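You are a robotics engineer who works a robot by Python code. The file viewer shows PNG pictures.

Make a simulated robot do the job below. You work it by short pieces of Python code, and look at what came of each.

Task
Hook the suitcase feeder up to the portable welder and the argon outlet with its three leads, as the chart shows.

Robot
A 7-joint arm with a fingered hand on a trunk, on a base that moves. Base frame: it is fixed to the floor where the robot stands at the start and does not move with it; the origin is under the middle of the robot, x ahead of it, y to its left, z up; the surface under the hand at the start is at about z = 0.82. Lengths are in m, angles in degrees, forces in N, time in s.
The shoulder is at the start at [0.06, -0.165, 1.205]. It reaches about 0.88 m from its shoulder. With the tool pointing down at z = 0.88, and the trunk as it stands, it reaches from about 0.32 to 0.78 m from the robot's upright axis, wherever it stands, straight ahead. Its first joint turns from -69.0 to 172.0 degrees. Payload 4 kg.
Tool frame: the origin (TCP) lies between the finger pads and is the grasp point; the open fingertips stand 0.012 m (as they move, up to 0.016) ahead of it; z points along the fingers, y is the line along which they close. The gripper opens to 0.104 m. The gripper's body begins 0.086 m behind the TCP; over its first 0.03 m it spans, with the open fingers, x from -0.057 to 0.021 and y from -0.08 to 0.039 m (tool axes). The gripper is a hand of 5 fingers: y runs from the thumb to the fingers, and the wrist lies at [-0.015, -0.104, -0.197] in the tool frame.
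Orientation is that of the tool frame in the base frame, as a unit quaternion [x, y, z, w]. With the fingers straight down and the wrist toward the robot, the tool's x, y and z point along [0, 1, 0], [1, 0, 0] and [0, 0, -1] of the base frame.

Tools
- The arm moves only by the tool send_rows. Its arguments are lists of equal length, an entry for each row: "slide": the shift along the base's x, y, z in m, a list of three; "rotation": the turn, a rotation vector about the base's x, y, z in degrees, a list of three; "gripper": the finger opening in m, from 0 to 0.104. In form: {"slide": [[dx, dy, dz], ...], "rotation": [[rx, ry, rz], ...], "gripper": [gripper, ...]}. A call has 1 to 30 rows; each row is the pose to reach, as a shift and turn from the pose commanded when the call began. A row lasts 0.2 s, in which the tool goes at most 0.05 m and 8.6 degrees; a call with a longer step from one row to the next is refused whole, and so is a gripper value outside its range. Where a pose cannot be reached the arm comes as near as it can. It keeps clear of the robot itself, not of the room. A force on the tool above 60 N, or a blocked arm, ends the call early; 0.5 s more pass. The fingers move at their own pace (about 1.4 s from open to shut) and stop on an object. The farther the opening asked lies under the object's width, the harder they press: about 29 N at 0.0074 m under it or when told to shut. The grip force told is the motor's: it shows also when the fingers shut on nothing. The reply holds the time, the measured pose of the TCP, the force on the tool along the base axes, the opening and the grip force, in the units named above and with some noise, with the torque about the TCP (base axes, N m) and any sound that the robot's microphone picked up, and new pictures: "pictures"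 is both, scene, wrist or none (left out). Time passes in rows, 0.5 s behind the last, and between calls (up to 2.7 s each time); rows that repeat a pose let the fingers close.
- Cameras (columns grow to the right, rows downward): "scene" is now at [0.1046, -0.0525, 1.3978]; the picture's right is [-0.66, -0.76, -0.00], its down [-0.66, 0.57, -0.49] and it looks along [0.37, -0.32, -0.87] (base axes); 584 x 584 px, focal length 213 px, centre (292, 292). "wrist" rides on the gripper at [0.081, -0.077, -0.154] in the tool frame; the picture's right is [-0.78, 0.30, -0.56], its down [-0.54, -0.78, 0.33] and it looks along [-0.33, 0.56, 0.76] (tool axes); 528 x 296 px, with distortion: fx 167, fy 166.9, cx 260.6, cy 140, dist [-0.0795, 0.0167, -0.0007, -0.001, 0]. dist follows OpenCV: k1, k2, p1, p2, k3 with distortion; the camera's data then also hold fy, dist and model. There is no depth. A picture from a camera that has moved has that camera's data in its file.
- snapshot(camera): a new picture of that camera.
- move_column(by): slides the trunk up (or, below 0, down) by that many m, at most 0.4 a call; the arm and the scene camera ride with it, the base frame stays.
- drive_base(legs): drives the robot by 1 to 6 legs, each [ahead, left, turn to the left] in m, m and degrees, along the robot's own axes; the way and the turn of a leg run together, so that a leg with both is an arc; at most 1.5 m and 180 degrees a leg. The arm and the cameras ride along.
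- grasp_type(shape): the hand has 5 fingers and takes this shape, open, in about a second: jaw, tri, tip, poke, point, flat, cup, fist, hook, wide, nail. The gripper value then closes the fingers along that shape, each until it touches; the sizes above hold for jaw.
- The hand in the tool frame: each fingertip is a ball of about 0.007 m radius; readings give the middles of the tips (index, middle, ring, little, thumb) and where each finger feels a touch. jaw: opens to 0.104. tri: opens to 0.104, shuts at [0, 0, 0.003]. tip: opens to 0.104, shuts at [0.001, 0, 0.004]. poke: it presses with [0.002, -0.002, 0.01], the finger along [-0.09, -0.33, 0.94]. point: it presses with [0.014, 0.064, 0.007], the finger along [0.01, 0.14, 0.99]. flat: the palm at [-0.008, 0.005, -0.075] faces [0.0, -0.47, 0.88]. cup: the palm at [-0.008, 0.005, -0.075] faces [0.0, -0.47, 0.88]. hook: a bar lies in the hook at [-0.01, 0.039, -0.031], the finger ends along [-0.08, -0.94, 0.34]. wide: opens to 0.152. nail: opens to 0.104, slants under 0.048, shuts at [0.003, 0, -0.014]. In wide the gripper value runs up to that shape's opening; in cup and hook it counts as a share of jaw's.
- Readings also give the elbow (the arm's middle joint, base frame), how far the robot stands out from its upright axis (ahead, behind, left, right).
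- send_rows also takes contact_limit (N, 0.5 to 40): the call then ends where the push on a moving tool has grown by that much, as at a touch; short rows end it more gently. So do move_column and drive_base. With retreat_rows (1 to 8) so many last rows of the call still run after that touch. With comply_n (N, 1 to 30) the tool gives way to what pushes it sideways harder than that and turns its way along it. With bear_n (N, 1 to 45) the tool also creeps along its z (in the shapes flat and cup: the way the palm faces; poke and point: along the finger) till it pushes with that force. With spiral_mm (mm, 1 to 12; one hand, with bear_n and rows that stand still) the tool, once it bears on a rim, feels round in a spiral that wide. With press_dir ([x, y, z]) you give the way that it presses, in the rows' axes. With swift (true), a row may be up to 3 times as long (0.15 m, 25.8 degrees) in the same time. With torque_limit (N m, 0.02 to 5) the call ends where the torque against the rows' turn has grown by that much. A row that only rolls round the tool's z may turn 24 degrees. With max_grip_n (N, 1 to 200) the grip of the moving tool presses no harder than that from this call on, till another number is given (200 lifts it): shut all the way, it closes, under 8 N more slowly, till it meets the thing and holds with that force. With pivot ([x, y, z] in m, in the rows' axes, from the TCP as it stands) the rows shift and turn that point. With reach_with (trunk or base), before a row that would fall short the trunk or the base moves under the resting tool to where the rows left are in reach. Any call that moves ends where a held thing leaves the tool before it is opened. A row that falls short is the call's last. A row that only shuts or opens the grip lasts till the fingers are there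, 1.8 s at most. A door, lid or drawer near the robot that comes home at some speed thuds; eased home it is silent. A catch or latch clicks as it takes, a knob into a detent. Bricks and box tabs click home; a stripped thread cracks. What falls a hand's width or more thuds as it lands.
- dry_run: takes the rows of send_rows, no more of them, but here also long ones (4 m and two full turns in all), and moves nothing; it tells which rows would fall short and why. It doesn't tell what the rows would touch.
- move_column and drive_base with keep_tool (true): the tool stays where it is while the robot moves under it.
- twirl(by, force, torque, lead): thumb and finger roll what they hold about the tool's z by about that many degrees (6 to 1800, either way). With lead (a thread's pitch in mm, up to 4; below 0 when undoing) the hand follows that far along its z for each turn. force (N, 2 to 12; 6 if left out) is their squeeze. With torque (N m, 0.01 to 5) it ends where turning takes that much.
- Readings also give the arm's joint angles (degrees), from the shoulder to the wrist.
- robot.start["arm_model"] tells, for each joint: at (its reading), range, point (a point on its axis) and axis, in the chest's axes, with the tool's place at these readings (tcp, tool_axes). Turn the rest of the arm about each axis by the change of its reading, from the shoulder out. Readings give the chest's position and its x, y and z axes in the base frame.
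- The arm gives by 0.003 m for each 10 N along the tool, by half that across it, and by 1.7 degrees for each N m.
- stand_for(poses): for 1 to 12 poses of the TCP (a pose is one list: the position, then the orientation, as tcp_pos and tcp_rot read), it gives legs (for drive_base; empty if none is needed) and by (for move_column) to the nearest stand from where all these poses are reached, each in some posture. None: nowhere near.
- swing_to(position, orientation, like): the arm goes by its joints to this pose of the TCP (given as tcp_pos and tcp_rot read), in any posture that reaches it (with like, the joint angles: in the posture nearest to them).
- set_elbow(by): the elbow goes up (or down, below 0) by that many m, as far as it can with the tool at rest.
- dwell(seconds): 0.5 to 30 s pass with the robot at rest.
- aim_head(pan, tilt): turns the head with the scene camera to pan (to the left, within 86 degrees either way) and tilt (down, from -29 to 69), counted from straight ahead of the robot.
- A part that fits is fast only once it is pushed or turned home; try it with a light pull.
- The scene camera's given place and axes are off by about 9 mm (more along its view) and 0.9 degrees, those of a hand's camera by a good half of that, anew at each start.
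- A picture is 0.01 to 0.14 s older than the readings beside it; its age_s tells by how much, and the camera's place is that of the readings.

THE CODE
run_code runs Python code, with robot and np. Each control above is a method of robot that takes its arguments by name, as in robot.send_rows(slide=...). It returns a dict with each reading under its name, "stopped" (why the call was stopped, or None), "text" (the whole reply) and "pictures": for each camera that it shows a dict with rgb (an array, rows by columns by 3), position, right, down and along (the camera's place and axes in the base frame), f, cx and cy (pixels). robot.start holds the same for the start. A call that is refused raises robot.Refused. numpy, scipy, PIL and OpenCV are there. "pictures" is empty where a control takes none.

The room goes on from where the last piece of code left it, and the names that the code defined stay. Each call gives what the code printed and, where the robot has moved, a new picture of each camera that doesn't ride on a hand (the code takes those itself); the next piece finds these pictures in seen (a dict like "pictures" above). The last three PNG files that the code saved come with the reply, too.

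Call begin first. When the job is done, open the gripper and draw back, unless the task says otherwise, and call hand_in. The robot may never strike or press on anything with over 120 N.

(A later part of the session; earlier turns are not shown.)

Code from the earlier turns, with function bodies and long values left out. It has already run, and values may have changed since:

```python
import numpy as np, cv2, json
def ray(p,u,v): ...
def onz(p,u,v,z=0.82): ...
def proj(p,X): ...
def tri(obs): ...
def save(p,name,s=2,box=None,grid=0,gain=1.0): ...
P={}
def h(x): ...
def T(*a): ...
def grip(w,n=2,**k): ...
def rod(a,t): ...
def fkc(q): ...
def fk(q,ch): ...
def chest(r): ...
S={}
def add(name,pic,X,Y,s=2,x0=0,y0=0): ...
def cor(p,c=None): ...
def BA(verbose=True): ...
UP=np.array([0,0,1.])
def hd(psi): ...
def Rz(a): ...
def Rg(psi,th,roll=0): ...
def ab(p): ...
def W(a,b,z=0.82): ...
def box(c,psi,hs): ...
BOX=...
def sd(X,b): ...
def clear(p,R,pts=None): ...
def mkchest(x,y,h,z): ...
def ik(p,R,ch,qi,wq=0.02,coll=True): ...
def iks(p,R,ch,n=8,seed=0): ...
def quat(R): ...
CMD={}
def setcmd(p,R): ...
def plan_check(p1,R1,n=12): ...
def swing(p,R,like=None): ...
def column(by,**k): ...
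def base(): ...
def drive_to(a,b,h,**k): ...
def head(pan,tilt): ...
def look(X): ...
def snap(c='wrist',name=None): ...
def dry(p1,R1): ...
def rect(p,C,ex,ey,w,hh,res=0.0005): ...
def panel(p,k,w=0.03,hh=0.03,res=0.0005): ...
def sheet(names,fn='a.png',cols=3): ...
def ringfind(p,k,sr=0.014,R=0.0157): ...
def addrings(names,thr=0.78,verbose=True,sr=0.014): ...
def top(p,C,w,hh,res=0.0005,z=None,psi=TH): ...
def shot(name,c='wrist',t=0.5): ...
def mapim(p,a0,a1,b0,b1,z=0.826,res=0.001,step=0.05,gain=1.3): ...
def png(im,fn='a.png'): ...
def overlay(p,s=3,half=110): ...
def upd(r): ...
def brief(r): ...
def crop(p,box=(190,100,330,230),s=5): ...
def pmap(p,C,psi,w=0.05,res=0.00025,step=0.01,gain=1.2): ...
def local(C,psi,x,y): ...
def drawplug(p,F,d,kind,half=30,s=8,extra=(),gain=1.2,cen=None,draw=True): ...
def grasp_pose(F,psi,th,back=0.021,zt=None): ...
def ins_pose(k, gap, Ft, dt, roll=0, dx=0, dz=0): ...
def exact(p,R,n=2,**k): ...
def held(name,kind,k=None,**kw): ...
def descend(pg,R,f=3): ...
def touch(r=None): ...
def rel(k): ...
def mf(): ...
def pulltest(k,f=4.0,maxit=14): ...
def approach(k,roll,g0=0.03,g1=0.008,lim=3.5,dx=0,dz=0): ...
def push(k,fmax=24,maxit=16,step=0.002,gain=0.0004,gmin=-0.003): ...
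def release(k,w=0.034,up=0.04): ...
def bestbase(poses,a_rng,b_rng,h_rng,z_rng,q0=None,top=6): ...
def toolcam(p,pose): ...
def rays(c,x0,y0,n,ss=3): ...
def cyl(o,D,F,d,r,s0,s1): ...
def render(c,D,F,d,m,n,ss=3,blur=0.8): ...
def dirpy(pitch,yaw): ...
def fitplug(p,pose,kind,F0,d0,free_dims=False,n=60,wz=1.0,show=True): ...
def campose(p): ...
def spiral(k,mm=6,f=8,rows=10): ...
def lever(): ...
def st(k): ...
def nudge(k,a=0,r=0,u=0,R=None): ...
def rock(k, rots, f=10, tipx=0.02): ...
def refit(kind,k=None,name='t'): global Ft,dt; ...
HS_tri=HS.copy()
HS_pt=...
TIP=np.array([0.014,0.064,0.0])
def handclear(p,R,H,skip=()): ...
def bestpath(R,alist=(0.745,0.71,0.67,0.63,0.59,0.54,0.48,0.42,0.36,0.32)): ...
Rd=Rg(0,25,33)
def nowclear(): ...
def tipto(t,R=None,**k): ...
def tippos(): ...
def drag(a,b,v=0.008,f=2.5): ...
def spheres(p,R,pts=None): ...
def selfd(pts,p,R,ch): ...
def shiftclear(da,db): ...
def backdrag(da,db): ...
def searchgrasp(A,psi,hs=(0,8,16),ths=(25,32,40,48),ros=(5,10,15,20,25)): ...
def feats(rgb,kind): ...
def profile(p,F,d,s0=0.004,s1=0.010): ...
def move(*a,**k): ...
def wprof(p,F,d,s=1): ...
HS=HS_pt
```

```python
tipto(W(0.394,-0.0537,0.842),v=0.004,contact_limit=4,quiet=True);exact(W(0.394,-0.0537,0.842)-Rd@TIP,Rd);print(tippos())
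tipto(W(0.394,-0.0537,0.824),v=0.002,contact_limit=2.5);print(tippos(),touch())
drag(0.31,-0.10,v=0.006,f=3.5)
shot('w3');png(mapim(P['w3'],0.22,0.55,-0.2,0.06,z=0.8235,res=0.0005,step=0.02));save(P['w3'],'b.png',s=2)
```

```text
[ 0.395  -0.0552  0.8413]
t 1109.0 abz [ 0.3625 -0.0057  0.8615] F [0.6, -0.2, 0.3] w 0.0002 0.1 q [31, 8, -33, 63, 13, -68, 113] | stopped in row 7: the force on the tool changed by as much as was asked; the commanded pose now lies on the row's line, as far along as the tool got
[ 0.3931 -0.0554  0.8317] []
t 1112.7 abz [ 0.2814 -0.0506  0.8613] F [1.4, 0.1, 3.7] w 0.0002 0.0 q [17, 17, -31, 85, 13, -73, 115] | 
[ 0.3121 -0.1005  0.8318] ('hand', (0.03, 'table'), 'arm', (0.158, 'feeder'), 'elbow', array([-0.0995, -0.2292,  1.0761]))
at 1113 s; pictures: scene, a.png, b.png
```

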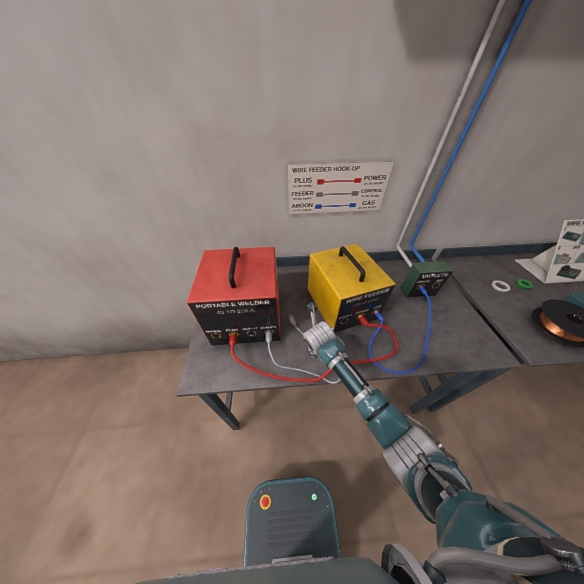

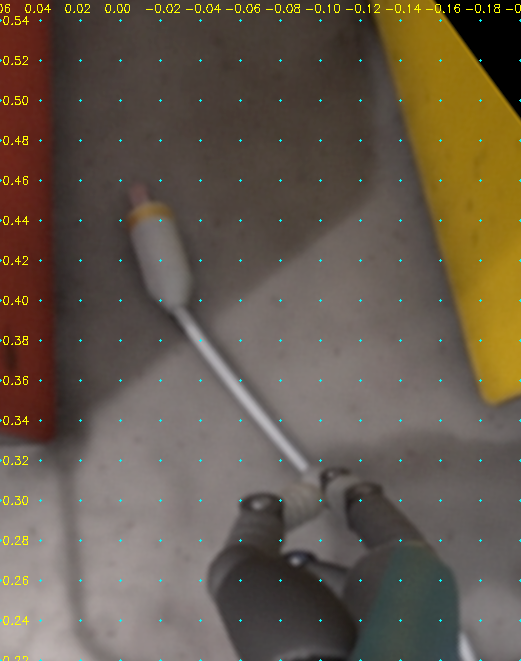

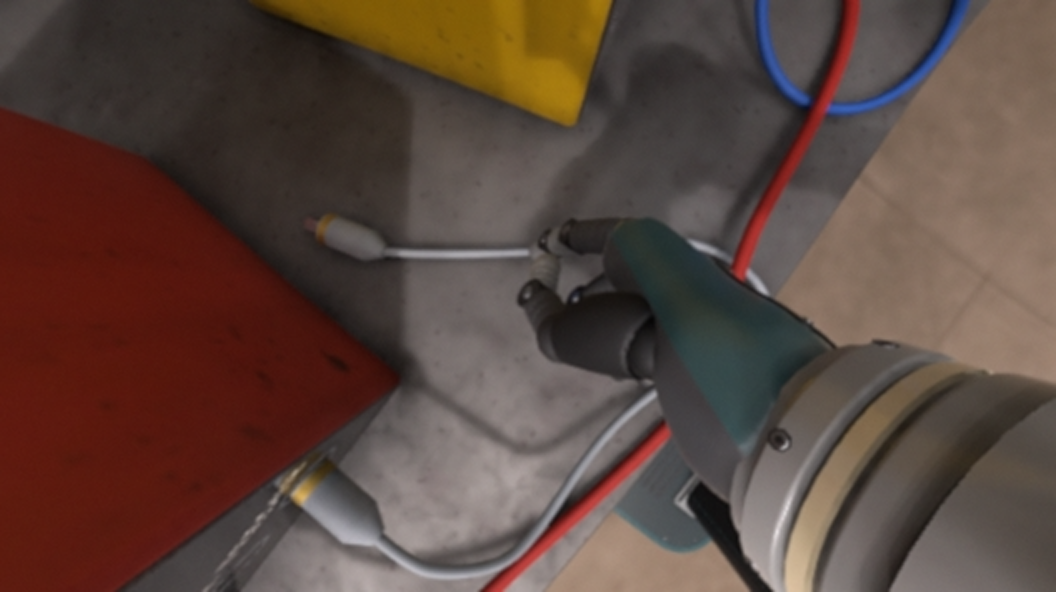

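```python
drag(0.228,-0.135,v=0.006,f=3.5)
shot('w4')
t=S['p']+S['R']@TIP
tipto(t+0.03*UP,v=0.006,quiet=True)
tipto(W(0.25,-0.17,0.90),v=0.01,contact_limit=6,quiet=True)
shot('w5');shot('s5',c='scene')
png(np.hstack([mapim(P['w4'],0.14,0.45,-0.24,0.06,z=0.8235,res=0.0005,step=0.02),mapim(P['w5'],0.14,0.45,-0.24,0.06,z=0.8235,res=0.0005,step=0.02)]));save(P['w5'],'b.png',s=2)
```

```text
t 1116.8 abz [ 0.1964 -0.0854  0.8612] F [1.6, -0.2, 2.9] w 0.0957 0.0 q [3, 24, -27, 101, 12, -74, 117] | 
[ 0.2271 -0.1352  0.8317] ('hand', (0.03, 'table'), 'arm', (0.202, 'table'), 'elbow', array([-0.1755, -0.2709,  1.0742]))
at 1123 s; pictures: scene, a.png, b.png
```

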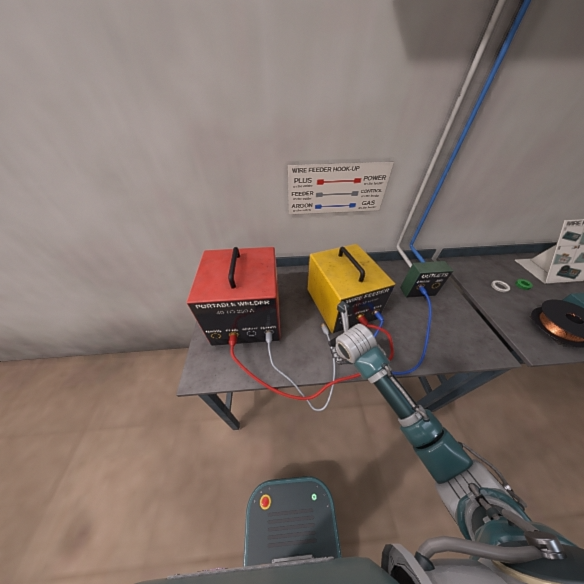

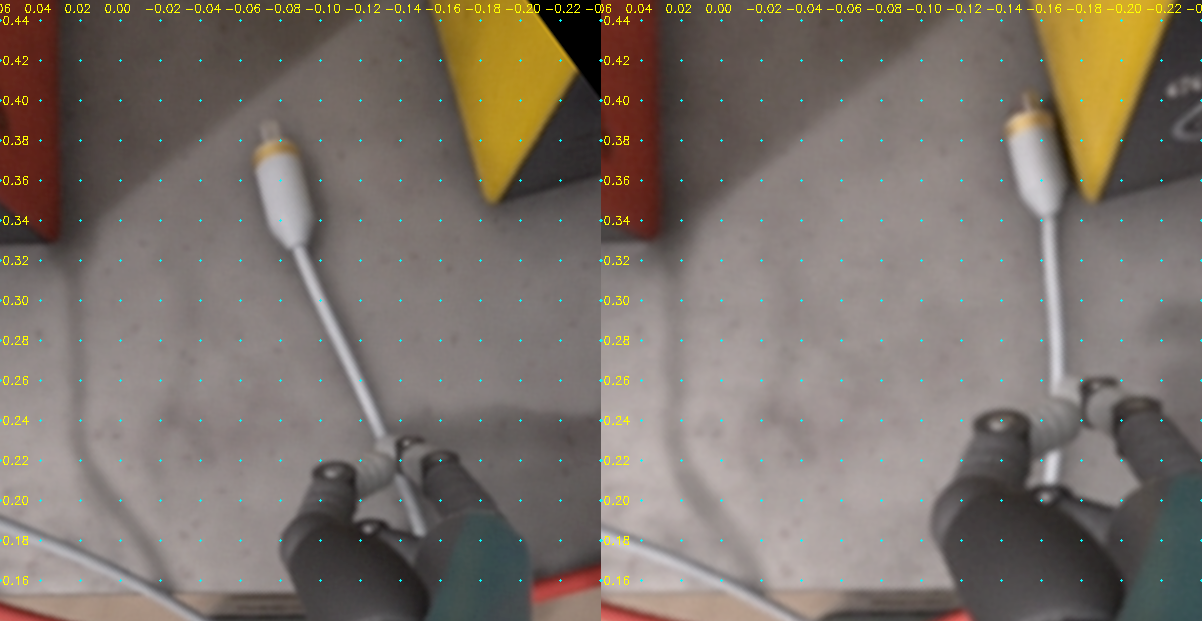

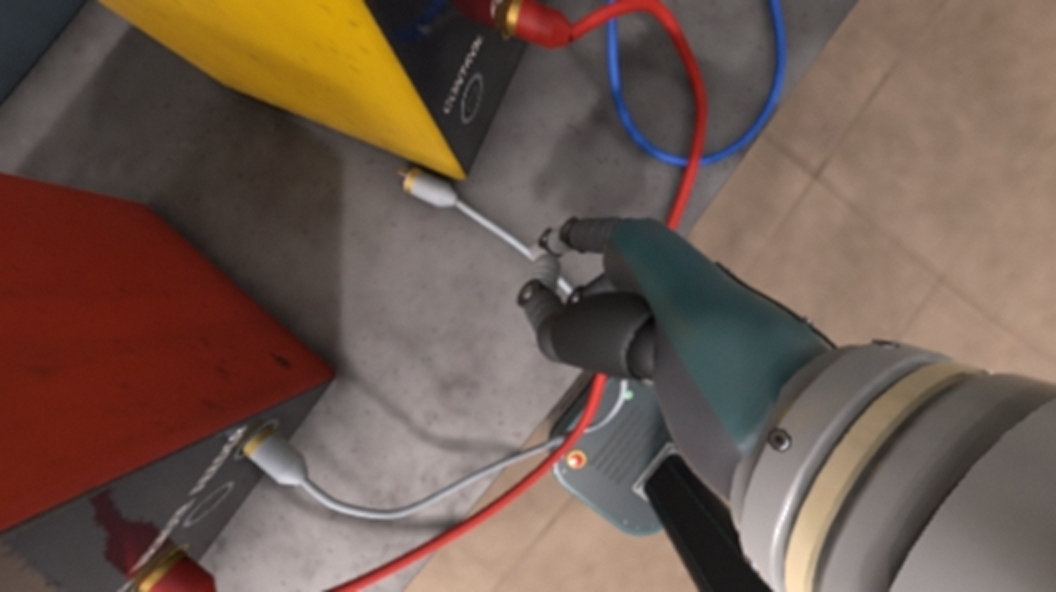

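```python
def cl(p,R,keys=('welder','feeder')):
    q,e,pts=ik(p,R,chest(S['r']),S['q'],coll=False);X,rr=spheres(p,R,pts);n=len(HS)
    return [(k_,round(float((sd(X[:n],BOX[k_])-rr[:n]).min()),3),round(float((sd(X[n:],BOX[k_])-rr[n:]).min()),3)) for k_ in keys],np.round(q),round(e,4)
print(list(BOX.keys()))
for a,b in [(0.32,-0.164),(0.31,-0.164),(0.30,-0.165),(0.22,-0.14)]:
    print(a,b,cl(W(a,b,0.832)-Rd@TIP,Rd))
shot('w6')
F2=W(0.389,-0.151,0.8312)
png(np.hstack([pmap(P['w6'],F2,-7,w=0.05,res=0.0002),cv2.resize(wprof(P['w6'],F2,hd(-7)),(444,500))]))
png(mapim(P['w6'],0.14,0.45,-0.36,-0.06,z=0.8235,res=0.0004,step=0.02),'b.png')
```

```text
['table', 'wall', 'welder', 'whandle', 'feeder', 'fhandle', 'outlet', 'pipes', 'upstand']
0.32 -0.164 ([('welder', 0.15, 0.211), ('feeder', 0.025, 0.136)], array([ 16.,  22., -25.,  84.,  19., -70., 108.]), np.float64(0.0))
0.31 -0.164 ([('welder', 0.153, 0.218), ('feeder', 0.035, 0.146)], array([ 15.,  23., -25.,  86.,  19., -71., 109.]), np.float64(0.0))
0.3 -0.165 ([('welder', 0.156, 0.226), ('feeder', 0.045, 0.155)], array([ 13.,  24., -25.,  88.,  19., -71., 109.]), np.float64(0.0))
0.22 -0.14 ([('welder', 0.17, 0.272), ('feeder', 0.128, 0.234)], array([  1.,  26., -26., 103.,  13., -73., 116.]), np.float64(0.0))
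Traceback (most recent call last):
  File "code149", line 9, in <module>
    png(np.hstack([pmap(P['w6'],F2,-7,w=0.05,res=0.0002),cv2.resize(wprof(P['w6'],F2,hd(-7)),(444,500))]))
        ~~~~~~~~~^^^^^^^^^^^^^^^^^^^^^^^^^^^^^^^^^^^^^^^^^^^^^^^^^^^^^^^^^^^^^^^^^^^^^^^^^^^^^^^^^^^^^^^^
ValueError: all the input array dimensions except for the concatenation axis must match exactly, but along dimension 0, the array at index 0 has size 501 and the array at index 1 has size 500
at 1123 s; pictures: scene
```

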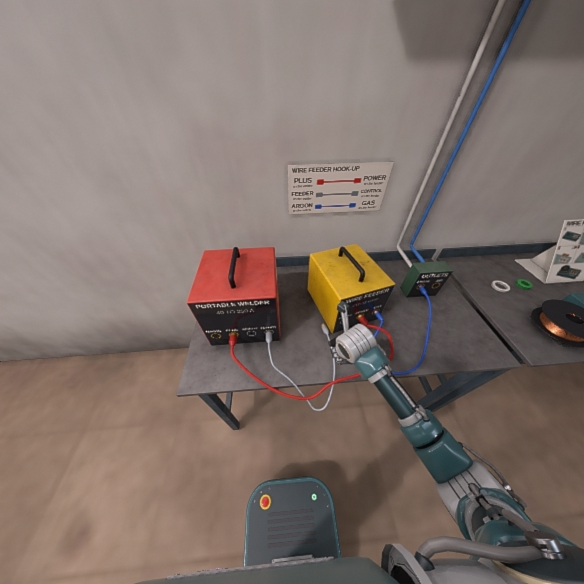

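```python
def hs(*ims,h=500): return np.hstack([cv2.resize(i,(int(round(i.shape[1]*h/i.shape[0])),h)) for i in ims])
png(hs(pmap(P['w6'],F2,-7,w=0.05,res=0.0002),wprof(P['w6'],F2,hd(-7))))
png(mapim(P['w6'],0.14,0.45,-0.36,-0.06,z=0.8235,res=0.0004,step=0.02),'b.png')
```

```text
at 1123 s; pictures: a.png, b.png
```

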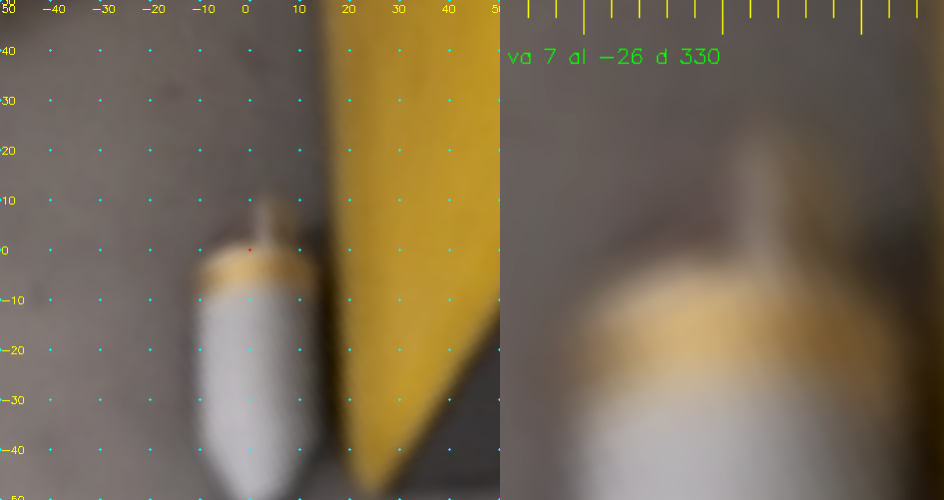

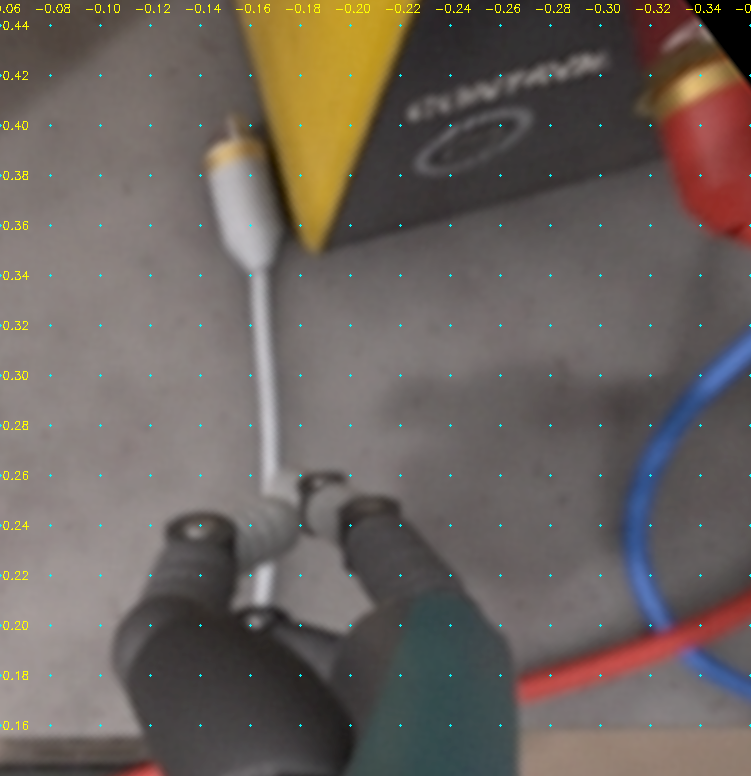

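```python
tipto(W(0.298,-0.166,0.85),v=0.01,contact_limit=5,quiet=True)
tipto(W(0.298,-0.166,0.843),v=0.004,contact_limit=4,quiet=True);exact(W(0.298,-0.166,0.843)-Rd@TIP,Rd);print(tippos(),nowclear())
tipto(W(0.298,-0.166,0.824),v=0.002,contact_limit=2.5);print(tippos(),touch())
drag(0.224,-0.152,v=0.005,f=3.5)
shot('w7');png(mapim(P['w7'],0.14,0.42,-0.30,-0.04,z=0.828,res=0.0004,step=0.02));save(P['w7'],'b.png',s=2)
```

```text
[ 0.2976 -0.1675  0.8427] ('hand', (0.041, 'table'), 'arm', (0.158, 'feeder'), 'elbow', array([-0.1232, -0.2684,  1.0804]))
t 1131.1 abz [ 0.267  -0.1167  0.8624] F [-0.1, -0.4, 0.8] w 0.0001 0.0 q [12, 23, -25, 88, 18, -71, 109] | stopped in row 8: the force on the tool changed by as much as was asked; the commanded pose now lies on the row's line, as far along as the tool got
[ 0.2974 -0.1665  0.8326] []
t 1134.7 abz [ 0.1959 -0.1033  0.8602] F [1.3, -0.5, 2.5] w 0.0001 0.0 q [1, 25, -24, 102, 13, -73, 114] | 
[ 0.2266 -0.1531  0.8309] ('hand', (0.029, 'table'), 'arm', (0.202, 'table'), 'elbow', array([-0.1853, -0.2794,  1.0741]))
at 1135 s; pictures: scene, a.png, b.png
```

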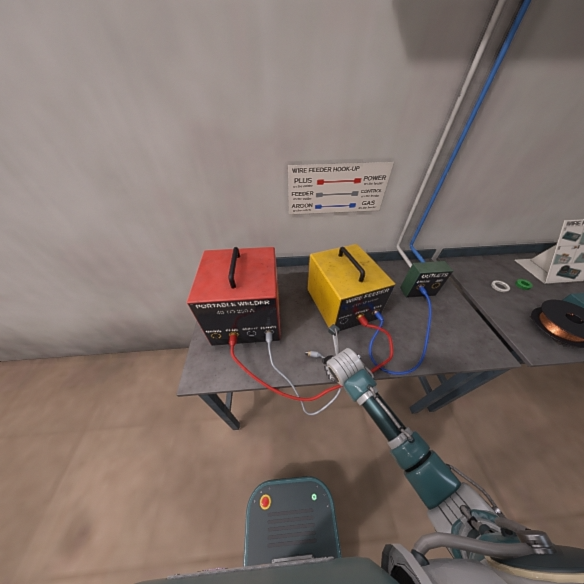

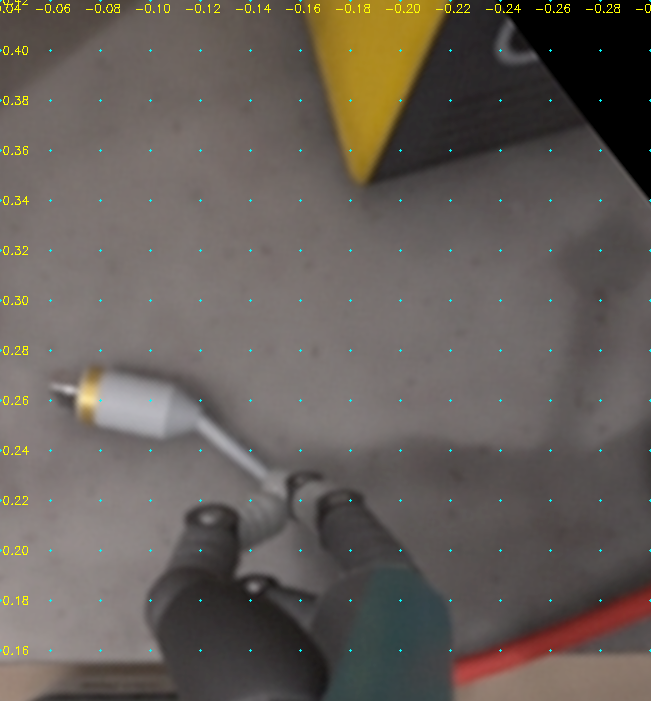

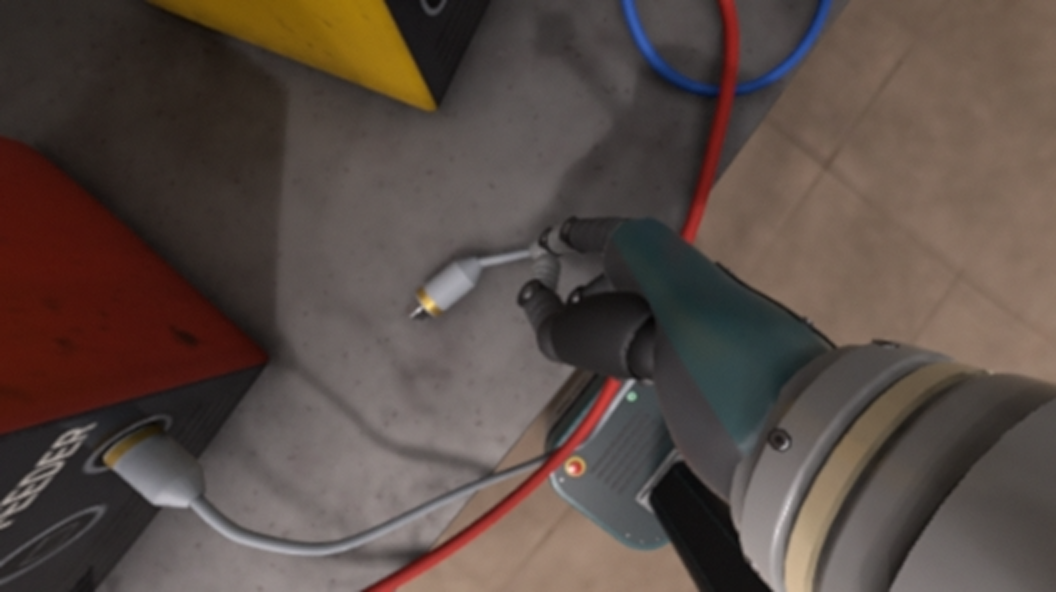

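```python
ims=[]
for i,(a,b) in enumerate([(0.227,-0.159),(0.227,-0.165)]):
    drag(a,b,v=0.001,f=3.0)
    shot('w8%d'%i,t=1.0);ims.append(mapim(P['w8%d'%i],0.14,0.38,-0.28,-0.04,z=0.828,res=0.0004,step=0.02))
png(np.hstack(ims))
```

```text
t 1137.0 abz [ 0.1948 -0.1073  0.86  ] F [0.1, 1.4, 4.3] w 0.0957 0.0 q [1, 26, -24, 102, 14, -73, 113] | 
[ 0.2254 -0.1572  0.8304] ('hand', (0.029, 'table'), 'arm', (0.202, 'table'), 'elbow', array([-0.1858, -0.2783,  1.0749]))
t 1140.5 abz [ 0.1967 -0.1164  0.8615] F [-0.1, 0.7, 2.7] w 0.0959 0.0 q [1, 26, -23, 101, 15, -72, 113] | 
[ 0.2274 -0.1662  0.832 ] ('hand', (0.03, 'table'), 'arm', (0.203, 'table'), 'elbow', array([-0.189 , -0.2792,  1.0747]))
at 1142 s; pictures: scene, a.png
```

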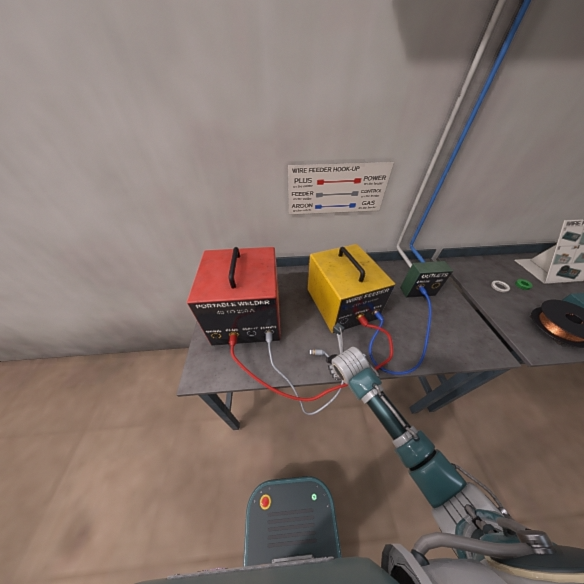

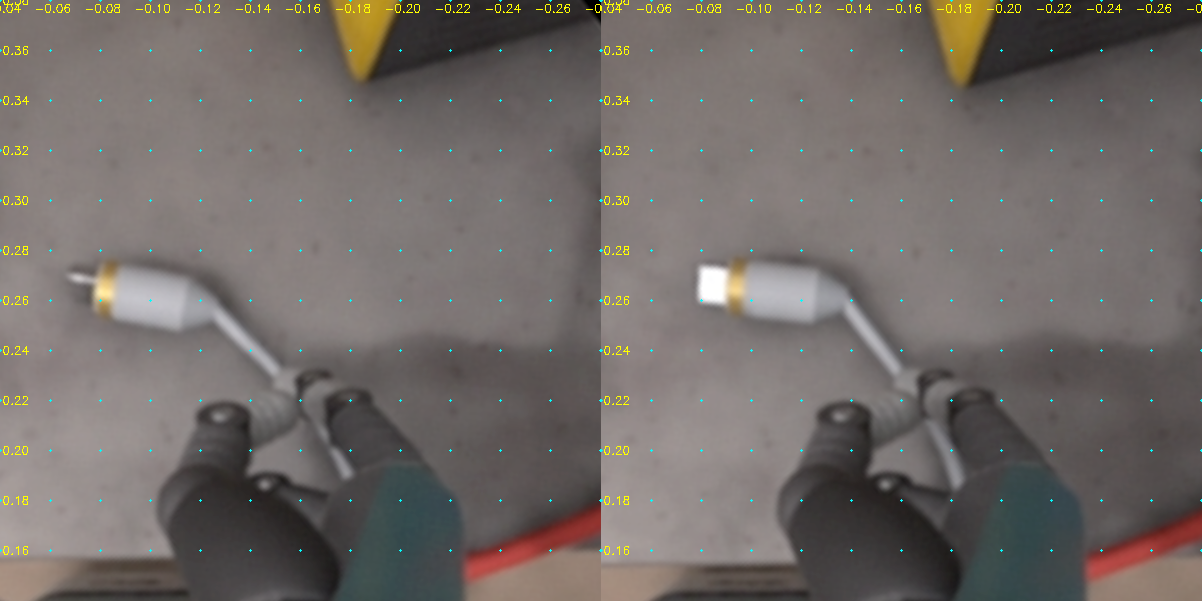

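```python
t=S['p']+S['R']@TIP
tipto(t+0.006*UP,v=0.0005,quiet=True)
shot('w9',t=1.0)
tipto(t+0.035*UP,v=0.004,quiet=True)
shot('w10',t=2.0)
png(np.hstack([mapim(P[n],0.14,0.38,-0.28,-0.04,z=0.828,res=0.0004,step=0.02) for n in ('w9','w10')]));save(P['w10'],'b.png',s=2)
```

```text
at 1150 s; pictures: scene, a.png, b.png
```

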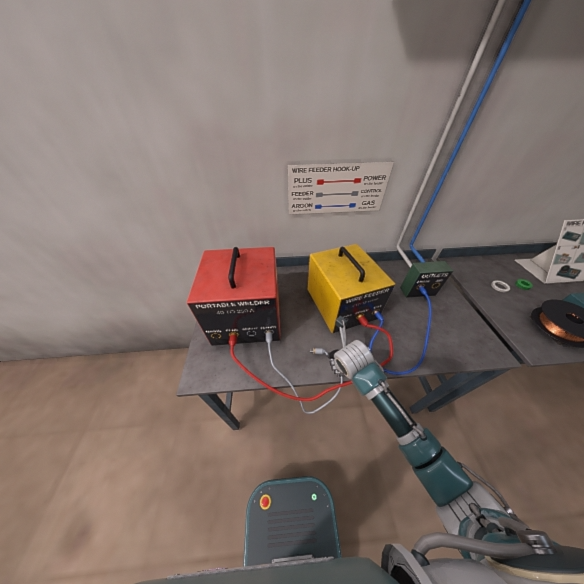

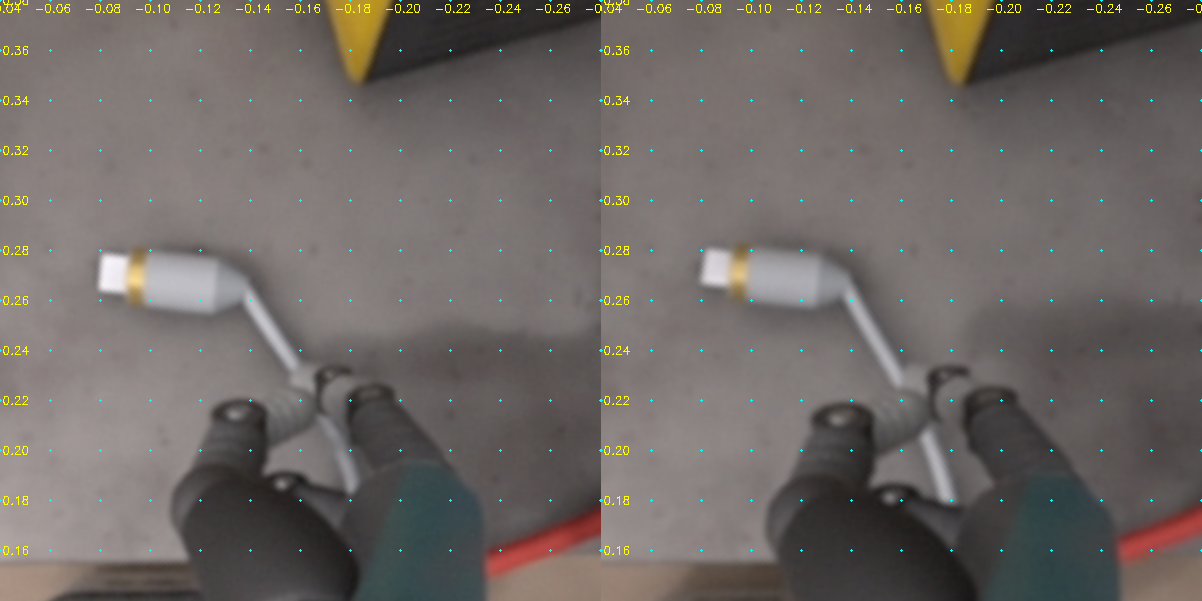

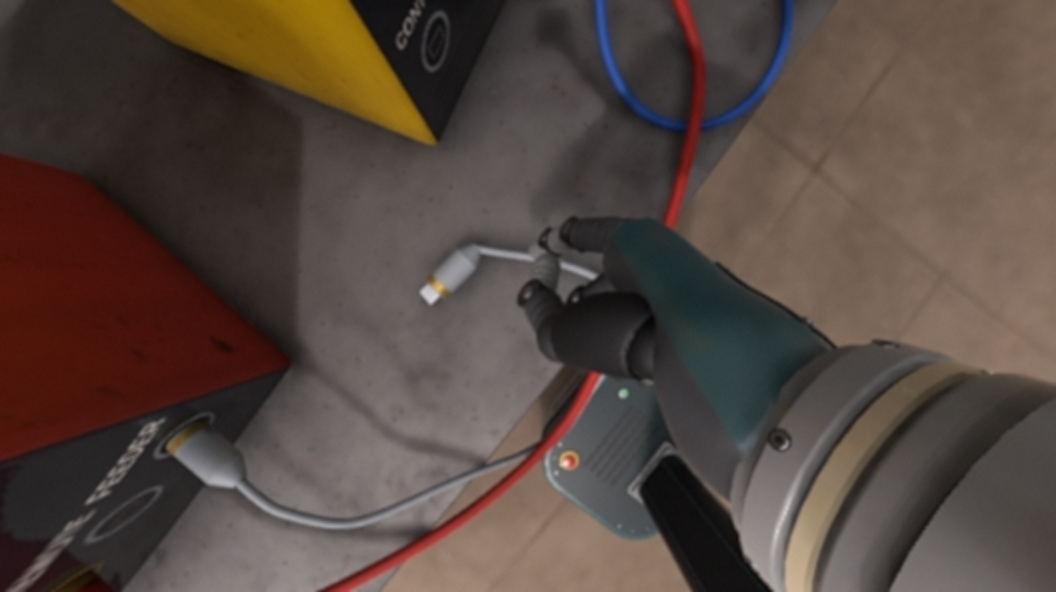

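```python
F2=W(0.271,-0.091,0.8312);psi=65
png(hs(pmap(P['w10'],F2,psi,w=0.05,res=0.0002),wprof(P['w10'],F2,hd(psi)),wprof(P['w9'],F2,hd(psi))))
HS=HS_tri
print(np.round(np.array(HS_tri[0] if isinstance(HS_tri,tuple) else HS_tri),3))
k='CONTROL'
for th in (20,24,28,31):
    R=Rg(psi,th,-5);A=F2-0.0205*hd(psi);pg=A-R[:,2]*((0.8362-A[2])/-R[2,2])
    X,rr=spheres(pg,R);d=sd(X,BOX['feeder'])-rr
    Ft_=R.T@(F2-pg);dt_=R.T@hd(psi);p,Ri=ins_pose(k,0,Ft_,dt_,0)
    print(th,d.min().round(3),d.argmin(),cl(pg,R)[1:],clear(p,Ri),cl(p,Ri)[1:])
R=Rg(psi,30,-5);A=F2-0.0205*hd(psi);pg=A-R[:,2]*((0.8362-A[2])/-R[2,2]);Ft_=R.T@(F2-pg);dt_=R.T@hd(psi)
poses=[(pg,R),(pg+0.06*UP,R),ins_pose(k,0.06,Ft_,dt_,0),ins_pose(k,0,Ft_,dt_,0)]
o=bestbase(poses,[-0.27,-0.22,-0.17],[-0.35,-0.25,-0.15,-0.05,0.03],[-19,0,15,30],[1.38],q0=S['q'],top=10)
```

```text
[[ 0.087 -0.088 -0.166  0.022]
 [-0.015 -0.104 -0.197  0.053]
 [-0.015 -0.068 -0.15   0.042]
 [-0.015 -0.04  -0.115  0.038]
 [ 0.    -0.005 -0.09   0.026]
 [-0.032 -0.005 -0.09   0.026]
 [ 0.008  0.025 -0.07   0.016]
 [-0.042  0.02  -0.065  0.016]
 [-0.015  0.025 -0.07   0.016]
 [ 0.003 -0.035 -0.06   0.018]
 [ 0.008  0.035 -0.035  0.011]
 [ 0.    -0.03  -0.03   0.011]
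 [ 0.03  -0.078 -0.163  0.012]
 [ 0.05  -0.082 -0.168  0.012]
 [ 0.07  -0.086 -0.173  0.012]]
20 0.051 8 (array([ 18.,  39., -50.,  85.,  13., -29.,  66.]), np.float64(0.0)) (0.015, 'feeder', 10) (array([ 23.,  25., -32.,  80.,  -8., -79., 110.]), np.float64(0.0))
24 0.049 8 (array([ 17.,  40., -49.,  83.,  18., -24.,  64.]), np.float64(0.0)) (0.018, 'feeder', 10) (array([ 21.,  25., -31.,  82., -10., -76., 113.]), np.float64(0.0))
28 0.048 8 (array([ 18.,  41., -50.,  81.,  23., -19.,  62.]), np.float64(0.0)) (0.021, 'feeder', 10) (array([ 19.,  26., -30.,  83., -12., -72., 116.]), np.float64(0.0))
31 0.047 8 (array([ 20.,  43., -55.,  80.,  24., -14.,  67.]), np.float64(0.0)) (0.023, 'feeder', 10) (array([ 17.,  26., -29.,  84., -14., -70., 118.]), np.float64(0.0))
(-0.27, -0.05, -19, 1.38, 37, np.float64(0.135), [[17, 32, -49, 82, 15, -24, 66], [18, 37, -48, 94, 18, -33, 67], [8, 19, -27, 96, -23, -77, 116], [17, 14, -28, 84, -23, -75, 115]])
(-0.27, -0.05, 0, 1.38, 37, np.float64(0.135), [[-2, 45, -33, 90, -2, -22, 92], [-2, 53, -32, 102, 4, -29, 92], [-9, 27, -7, 104, -19, -78, 121], [2, 25, -9, 94, -19, -77, 119]])
(-0.27, 0.03, -19, 1.38, 42, np.float64(0.139), [[17, 41, -49, 80, 32, -17, 54], [17, 46, -46, 92, 32, -25, 58], [4, 23, -16, 95, -17, -69, 109], [14, 19, -19, 84, -18, -68, 108]])
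(-0.27, 0.03, 0, 1.38, 41, np.float64(0.137), [[-7, 53, -30, 88, 1, -12, 94], [-10, 62, -27, 99, 5, -18, 97], [-15, 33, 2, 103, -12, -70, 119], [-4, 32, -2, 93, -12, -70, 116]])
(-0.22, -0.05, -19, 1.38, 37, np.float64(0.135), [[9, 35, -47, 91, 6, -25, 73], [11, 40, -47, 102, 10, -34, 74], [-1, 20, -25, 104, -26, -78, 116], [9, 16, -26, 94, -25, -77, 115]])
(-0.22, 0.03, -19, 1.38, 40, np.float64(0.138), [[9, 45, -47, 89, 18, -17, 67], [9, 50, -45, 100, 20, -25, 69], [-4, 26, -16, 104, -18, -71, 112], [6, 22, -18, 94, -18, -71, 110]])
(-0.27, -0.05, 15, 1.38, 34, np.float64(0.136), [[-26, 43, -7, 94, -5, -19, 94], [-32, 50, -2, 106, 0, -26, 96], [-22, 18, 17, 109, -21, -73, 115], [-12, 20, 15, 100, -20, -74, 114]])
(-0.22, 0.03, 0, 1.38, 34, np.float64(0.137), [[-20, 51, -20, 95, -6, -13, 95], [-25, 59, -16, 106, -2, -20, 98], [-24, 28, 7, 110, -16, -69, 117], [-13, 28, 3, 102, -15, -71, 115]])
(-0.17, 0.03, -19, 1.38, 33, np.float64(0.136), [[2, 49, -46, 96, 1, -17, 84], [3, 56, -46, 108, 5, -24, 85], [-12, 31, -17, 111, -19, -72, 118], [-1, 27, -20, 103, -18, -73, 115]])
(-0.17, -0.05, -19, 1.38, 33, np.float64(0.135), [[0, 37, -43, 98, -1, -26, 76], [1, 42, -43, 110, 3, -35, 76], [-10, 19, -22, 111, -30, -77, 115], [0, 15, -23, 102, -29, -78, 113]])
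at 1150 s; pictures: a.png
```

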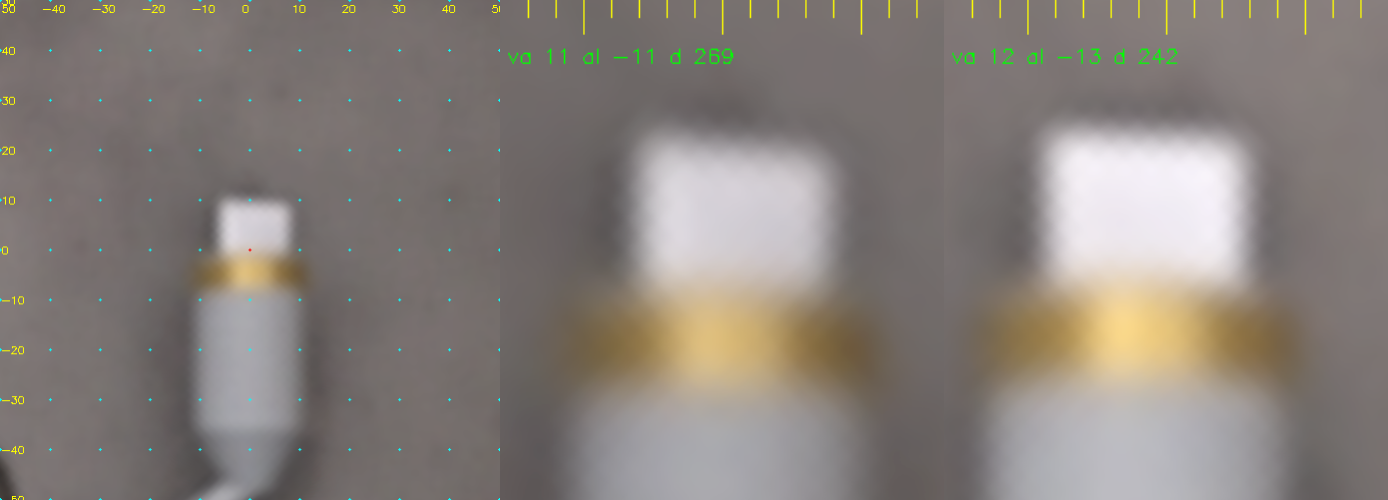

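```python
HS=HS_pt
move(W(0.20,-0.08,0.97),v=0.012,contact_limit=6,quiet=True)
upd(robot.grasp_type(shape='tri'));HS=HS_tri
move(w=0.042,hold=3,max_grip_n=20,quiet=True)
drive_to(-0.25,-0.05,base()[2]);print(nowclear())
psi=65;R=Rg(psi,30,-5);A=F2-0.0205*hd(psi);pg=A-R[:,2]*((0.8362-A[2])/-R[2,2])
ph=local(pg,psi,45,-30);ph[2]=0.89
print(plan_check(ph+0.04*UP,R))
move(ph+0.04*UP,R,v=0.012,va=4,contact_limit=6);move(ph,R,v=0.012,contact_limit=6);print(nowclear())
shot('x1');png(hs(pmap(P['x1'],F2,psi,w=0.05,res=0.0002),wprof(P['x1'],F2,hd(psi))));save(P['x1'],'b.png',s=2)
```

```text
t 1158.9 abz [ 0.2207 -0.1522  0.9676] F [0.1, 0.5, 0.3] w 0.0415 0.1 q [7, 24, -23, 116, 16, -93, 116] | 
base [-0.2535 -0.0489] -18.4
('hand', (0.105, 'feeder'), 'arm', (0.225, 'feeder'), 'elbow', array([-0.1327, -0.346 ,  1.0736]))
((0.002, 'feeder', 6, np.float64(1.0)), np.float64(0.0), array([ 20.,  41., -45.,  95.,  28., -34.,  61.]))
t 1162.9 abz [ 0.2951 -0.1493  0.9377] F [-0.8, 0.1, 0.3] w 0.0412 0.1 q [15, 38, -38, 100, 21, -45, 72] | touch: [-, [-0.0047, 0.0595, -0.031], -, -, -] ; stopped in row 18: the force on the tool changed by as much as was asked; the commanded pose now lies on the row's line, as far along as the tool got
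t 1163.9 abz [ 0.2949 -0.1511  0.937 ] F [-2.3, 0.7, 1.5] w 0.0416 0.2 q [14, 38, -38, 100, 20, -44, 72] | touch: [-, [-0.0046, 0.0588, -0.0323], -, -, -] ; stopped in row 1: the force on the tool changed by as much as was asked; the commanded pose now lies on the row's line, as far along as the tool got
('hand', (0.01, 'feeder'), 'arm', (0.186, 'feeder'), 'elbow', array([-0.1053, -0.4077,  1.1193]))
at 1164 s; pictures: scene, a.png, b.png
```

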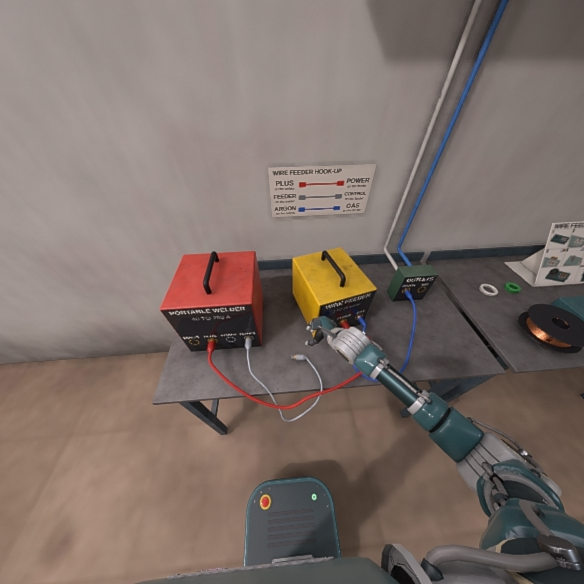

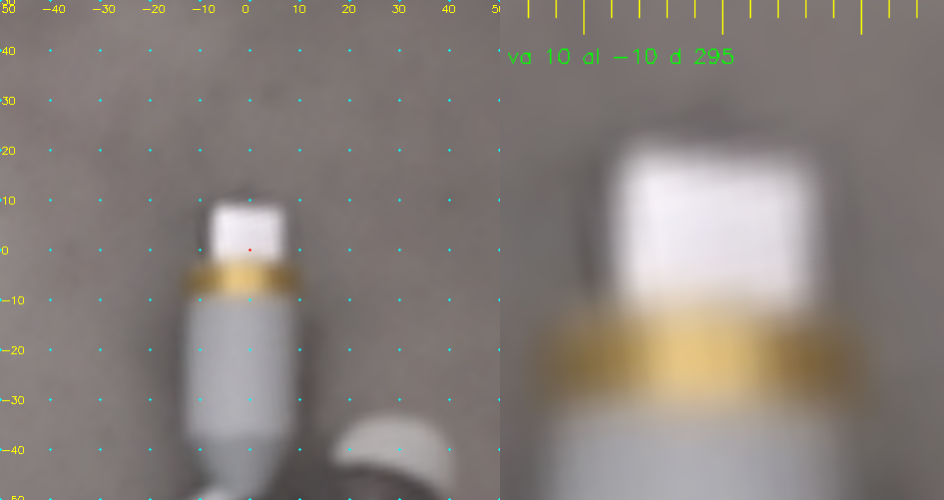

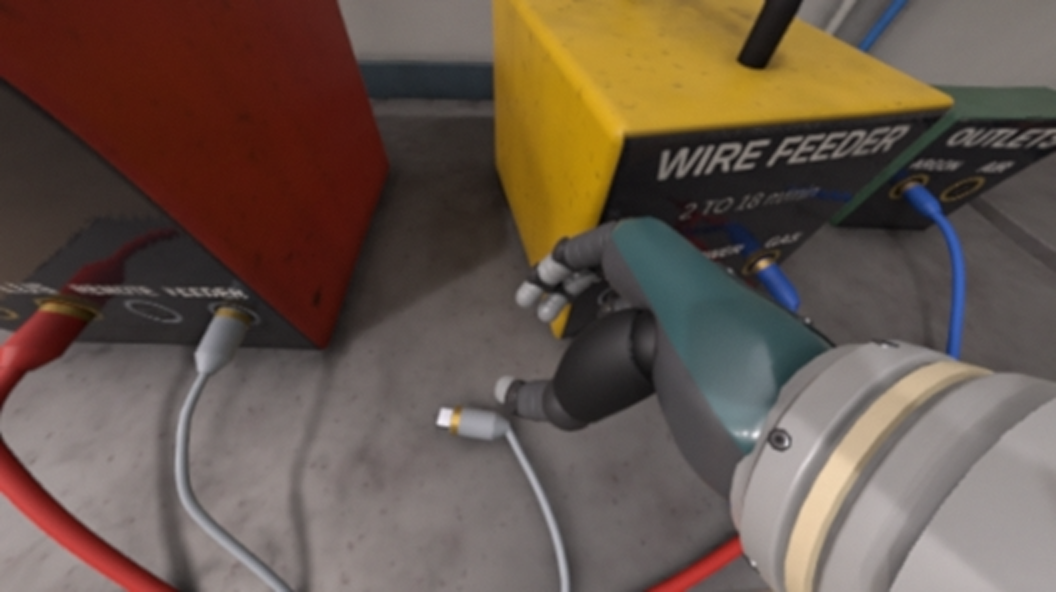

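```python
move(S['p']+W(-0.02,0.012,0),v=0.006);print(touch(),nowclear())
F2=local(W(0.271,-0.091,0.8312),65,-0.8,-1.0);psi=65
R=Rg(psi,30,-5);A=F2-0.0205*hd(psi);pg=A-R[:,2]*((0.8362-A[2])/-R[2,2])
move(pg+0.06*UP,R,v=0.01,va=4,contact_limit=5,minclear=0.015)
move(pg+0.025*UP,R,v=0.008,contact_limit=5);exact(pg+0.025*UP,R);print(nowclear())
shot('x2');png(hs(pmap(P['x2'],F2,psi,w=0.05,res=0.0002),wprof(P['x2'],F2,hd(psi))));save(P['x2'],'b.png',s=2)
```

```text
t 1165.5 abz [ 0.2741 -0.1373  0.9366] F [-0.1, 0.1, 0.7] w 0.0418 0.0 q [12, 37, -37, 104, 18, -46, 74] | 
[] ('hand', (0.034, 'feeder'), 'arm', (0.198, 'feeder'), 'elbow', array([-0.1163, -0.4113,  1.116 ]))
t 1167.9 abz [ 0.2681 -0.1156  0.8958] F [0.8, -0.3, -0.5] w 0.0418 0.1 q [12, 36, -43, 97, 15, -35, 66] | 
t 1169.7 abz [ 0.2667 -0.1158  0.8606] F [0.1, -0.5, 0.4] w 0.0418 0.1 q [11, 33, -43, 91, 14, -29, 64] | 
('hand', (0.047, 'feeder'), 'arm', (0.157, 'table'), 'elbow', array([-0.1181, -0.3863,  1.103 ]))
at 1172 s; pictures: scene, a.png, b.png
```

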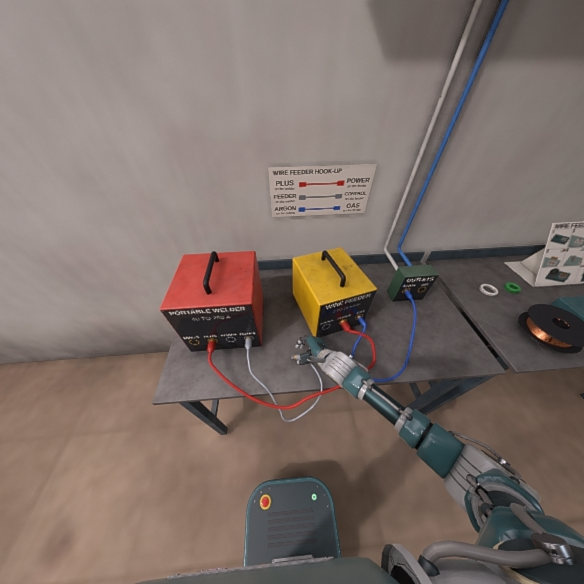

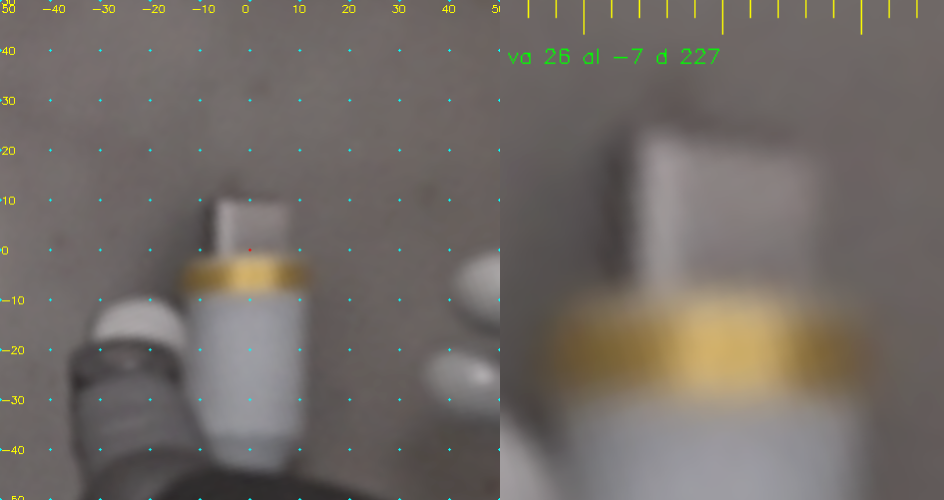

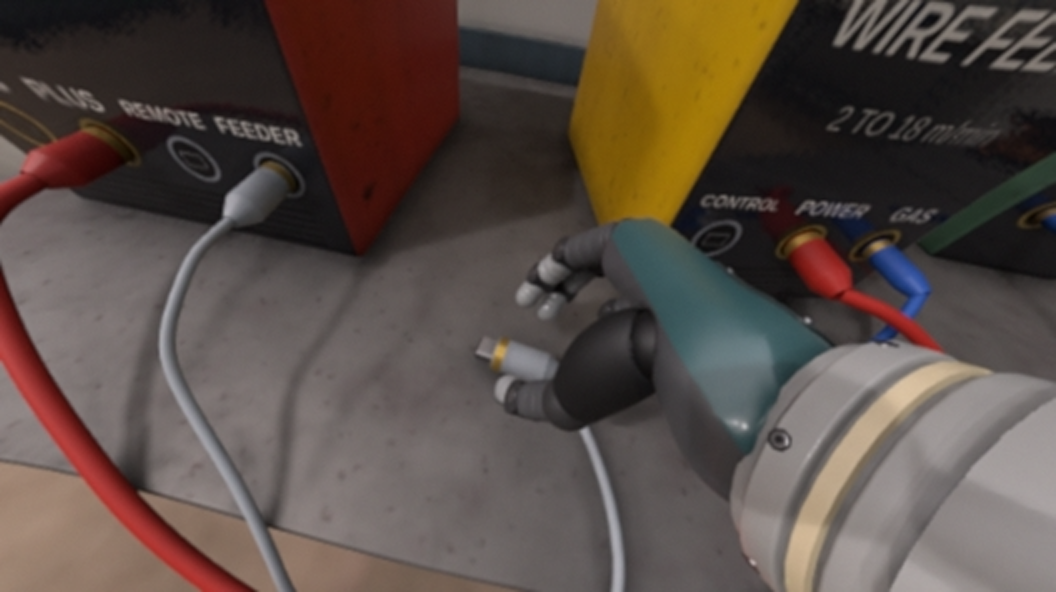

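```python
F2=local(F2,65,-0.3,-0.8);psi=64.5
R=Rg(psi,30,-5);A=F2-0.0205*hd(psi);pg=A-R[:,2]*((0.8362-A[2])/-R[2,2])
descend(pg,R);shot('x3');print(touch(),S['p']-pg,ab(S['p']))
png(hs(pmap(P['x3'],F2,psi,w=0.05,res=0.0002),wprof(P['x3'],F2,hd(psi))))
```

```text
t 1175.3 abz [ 0.266  -0.1153  0.8362] F [0.5, 0.3, 0.7] w 0.0437 0.1 q [10, 31, -43, 86, 12, -25, 64] | stopped in row 5: the force on the tool changed by as much as was asked; the commanded pose now lies on the row's line, as far along as the tool got
['touch: [-, -, -, -, [-0.0058, -0.0316, 0.011]]'] [-0.0004  0.0011 -0.0002] [ 0.2659 -0.115   0.836 ]
at 1176 s; pictures: scene, a.png
```

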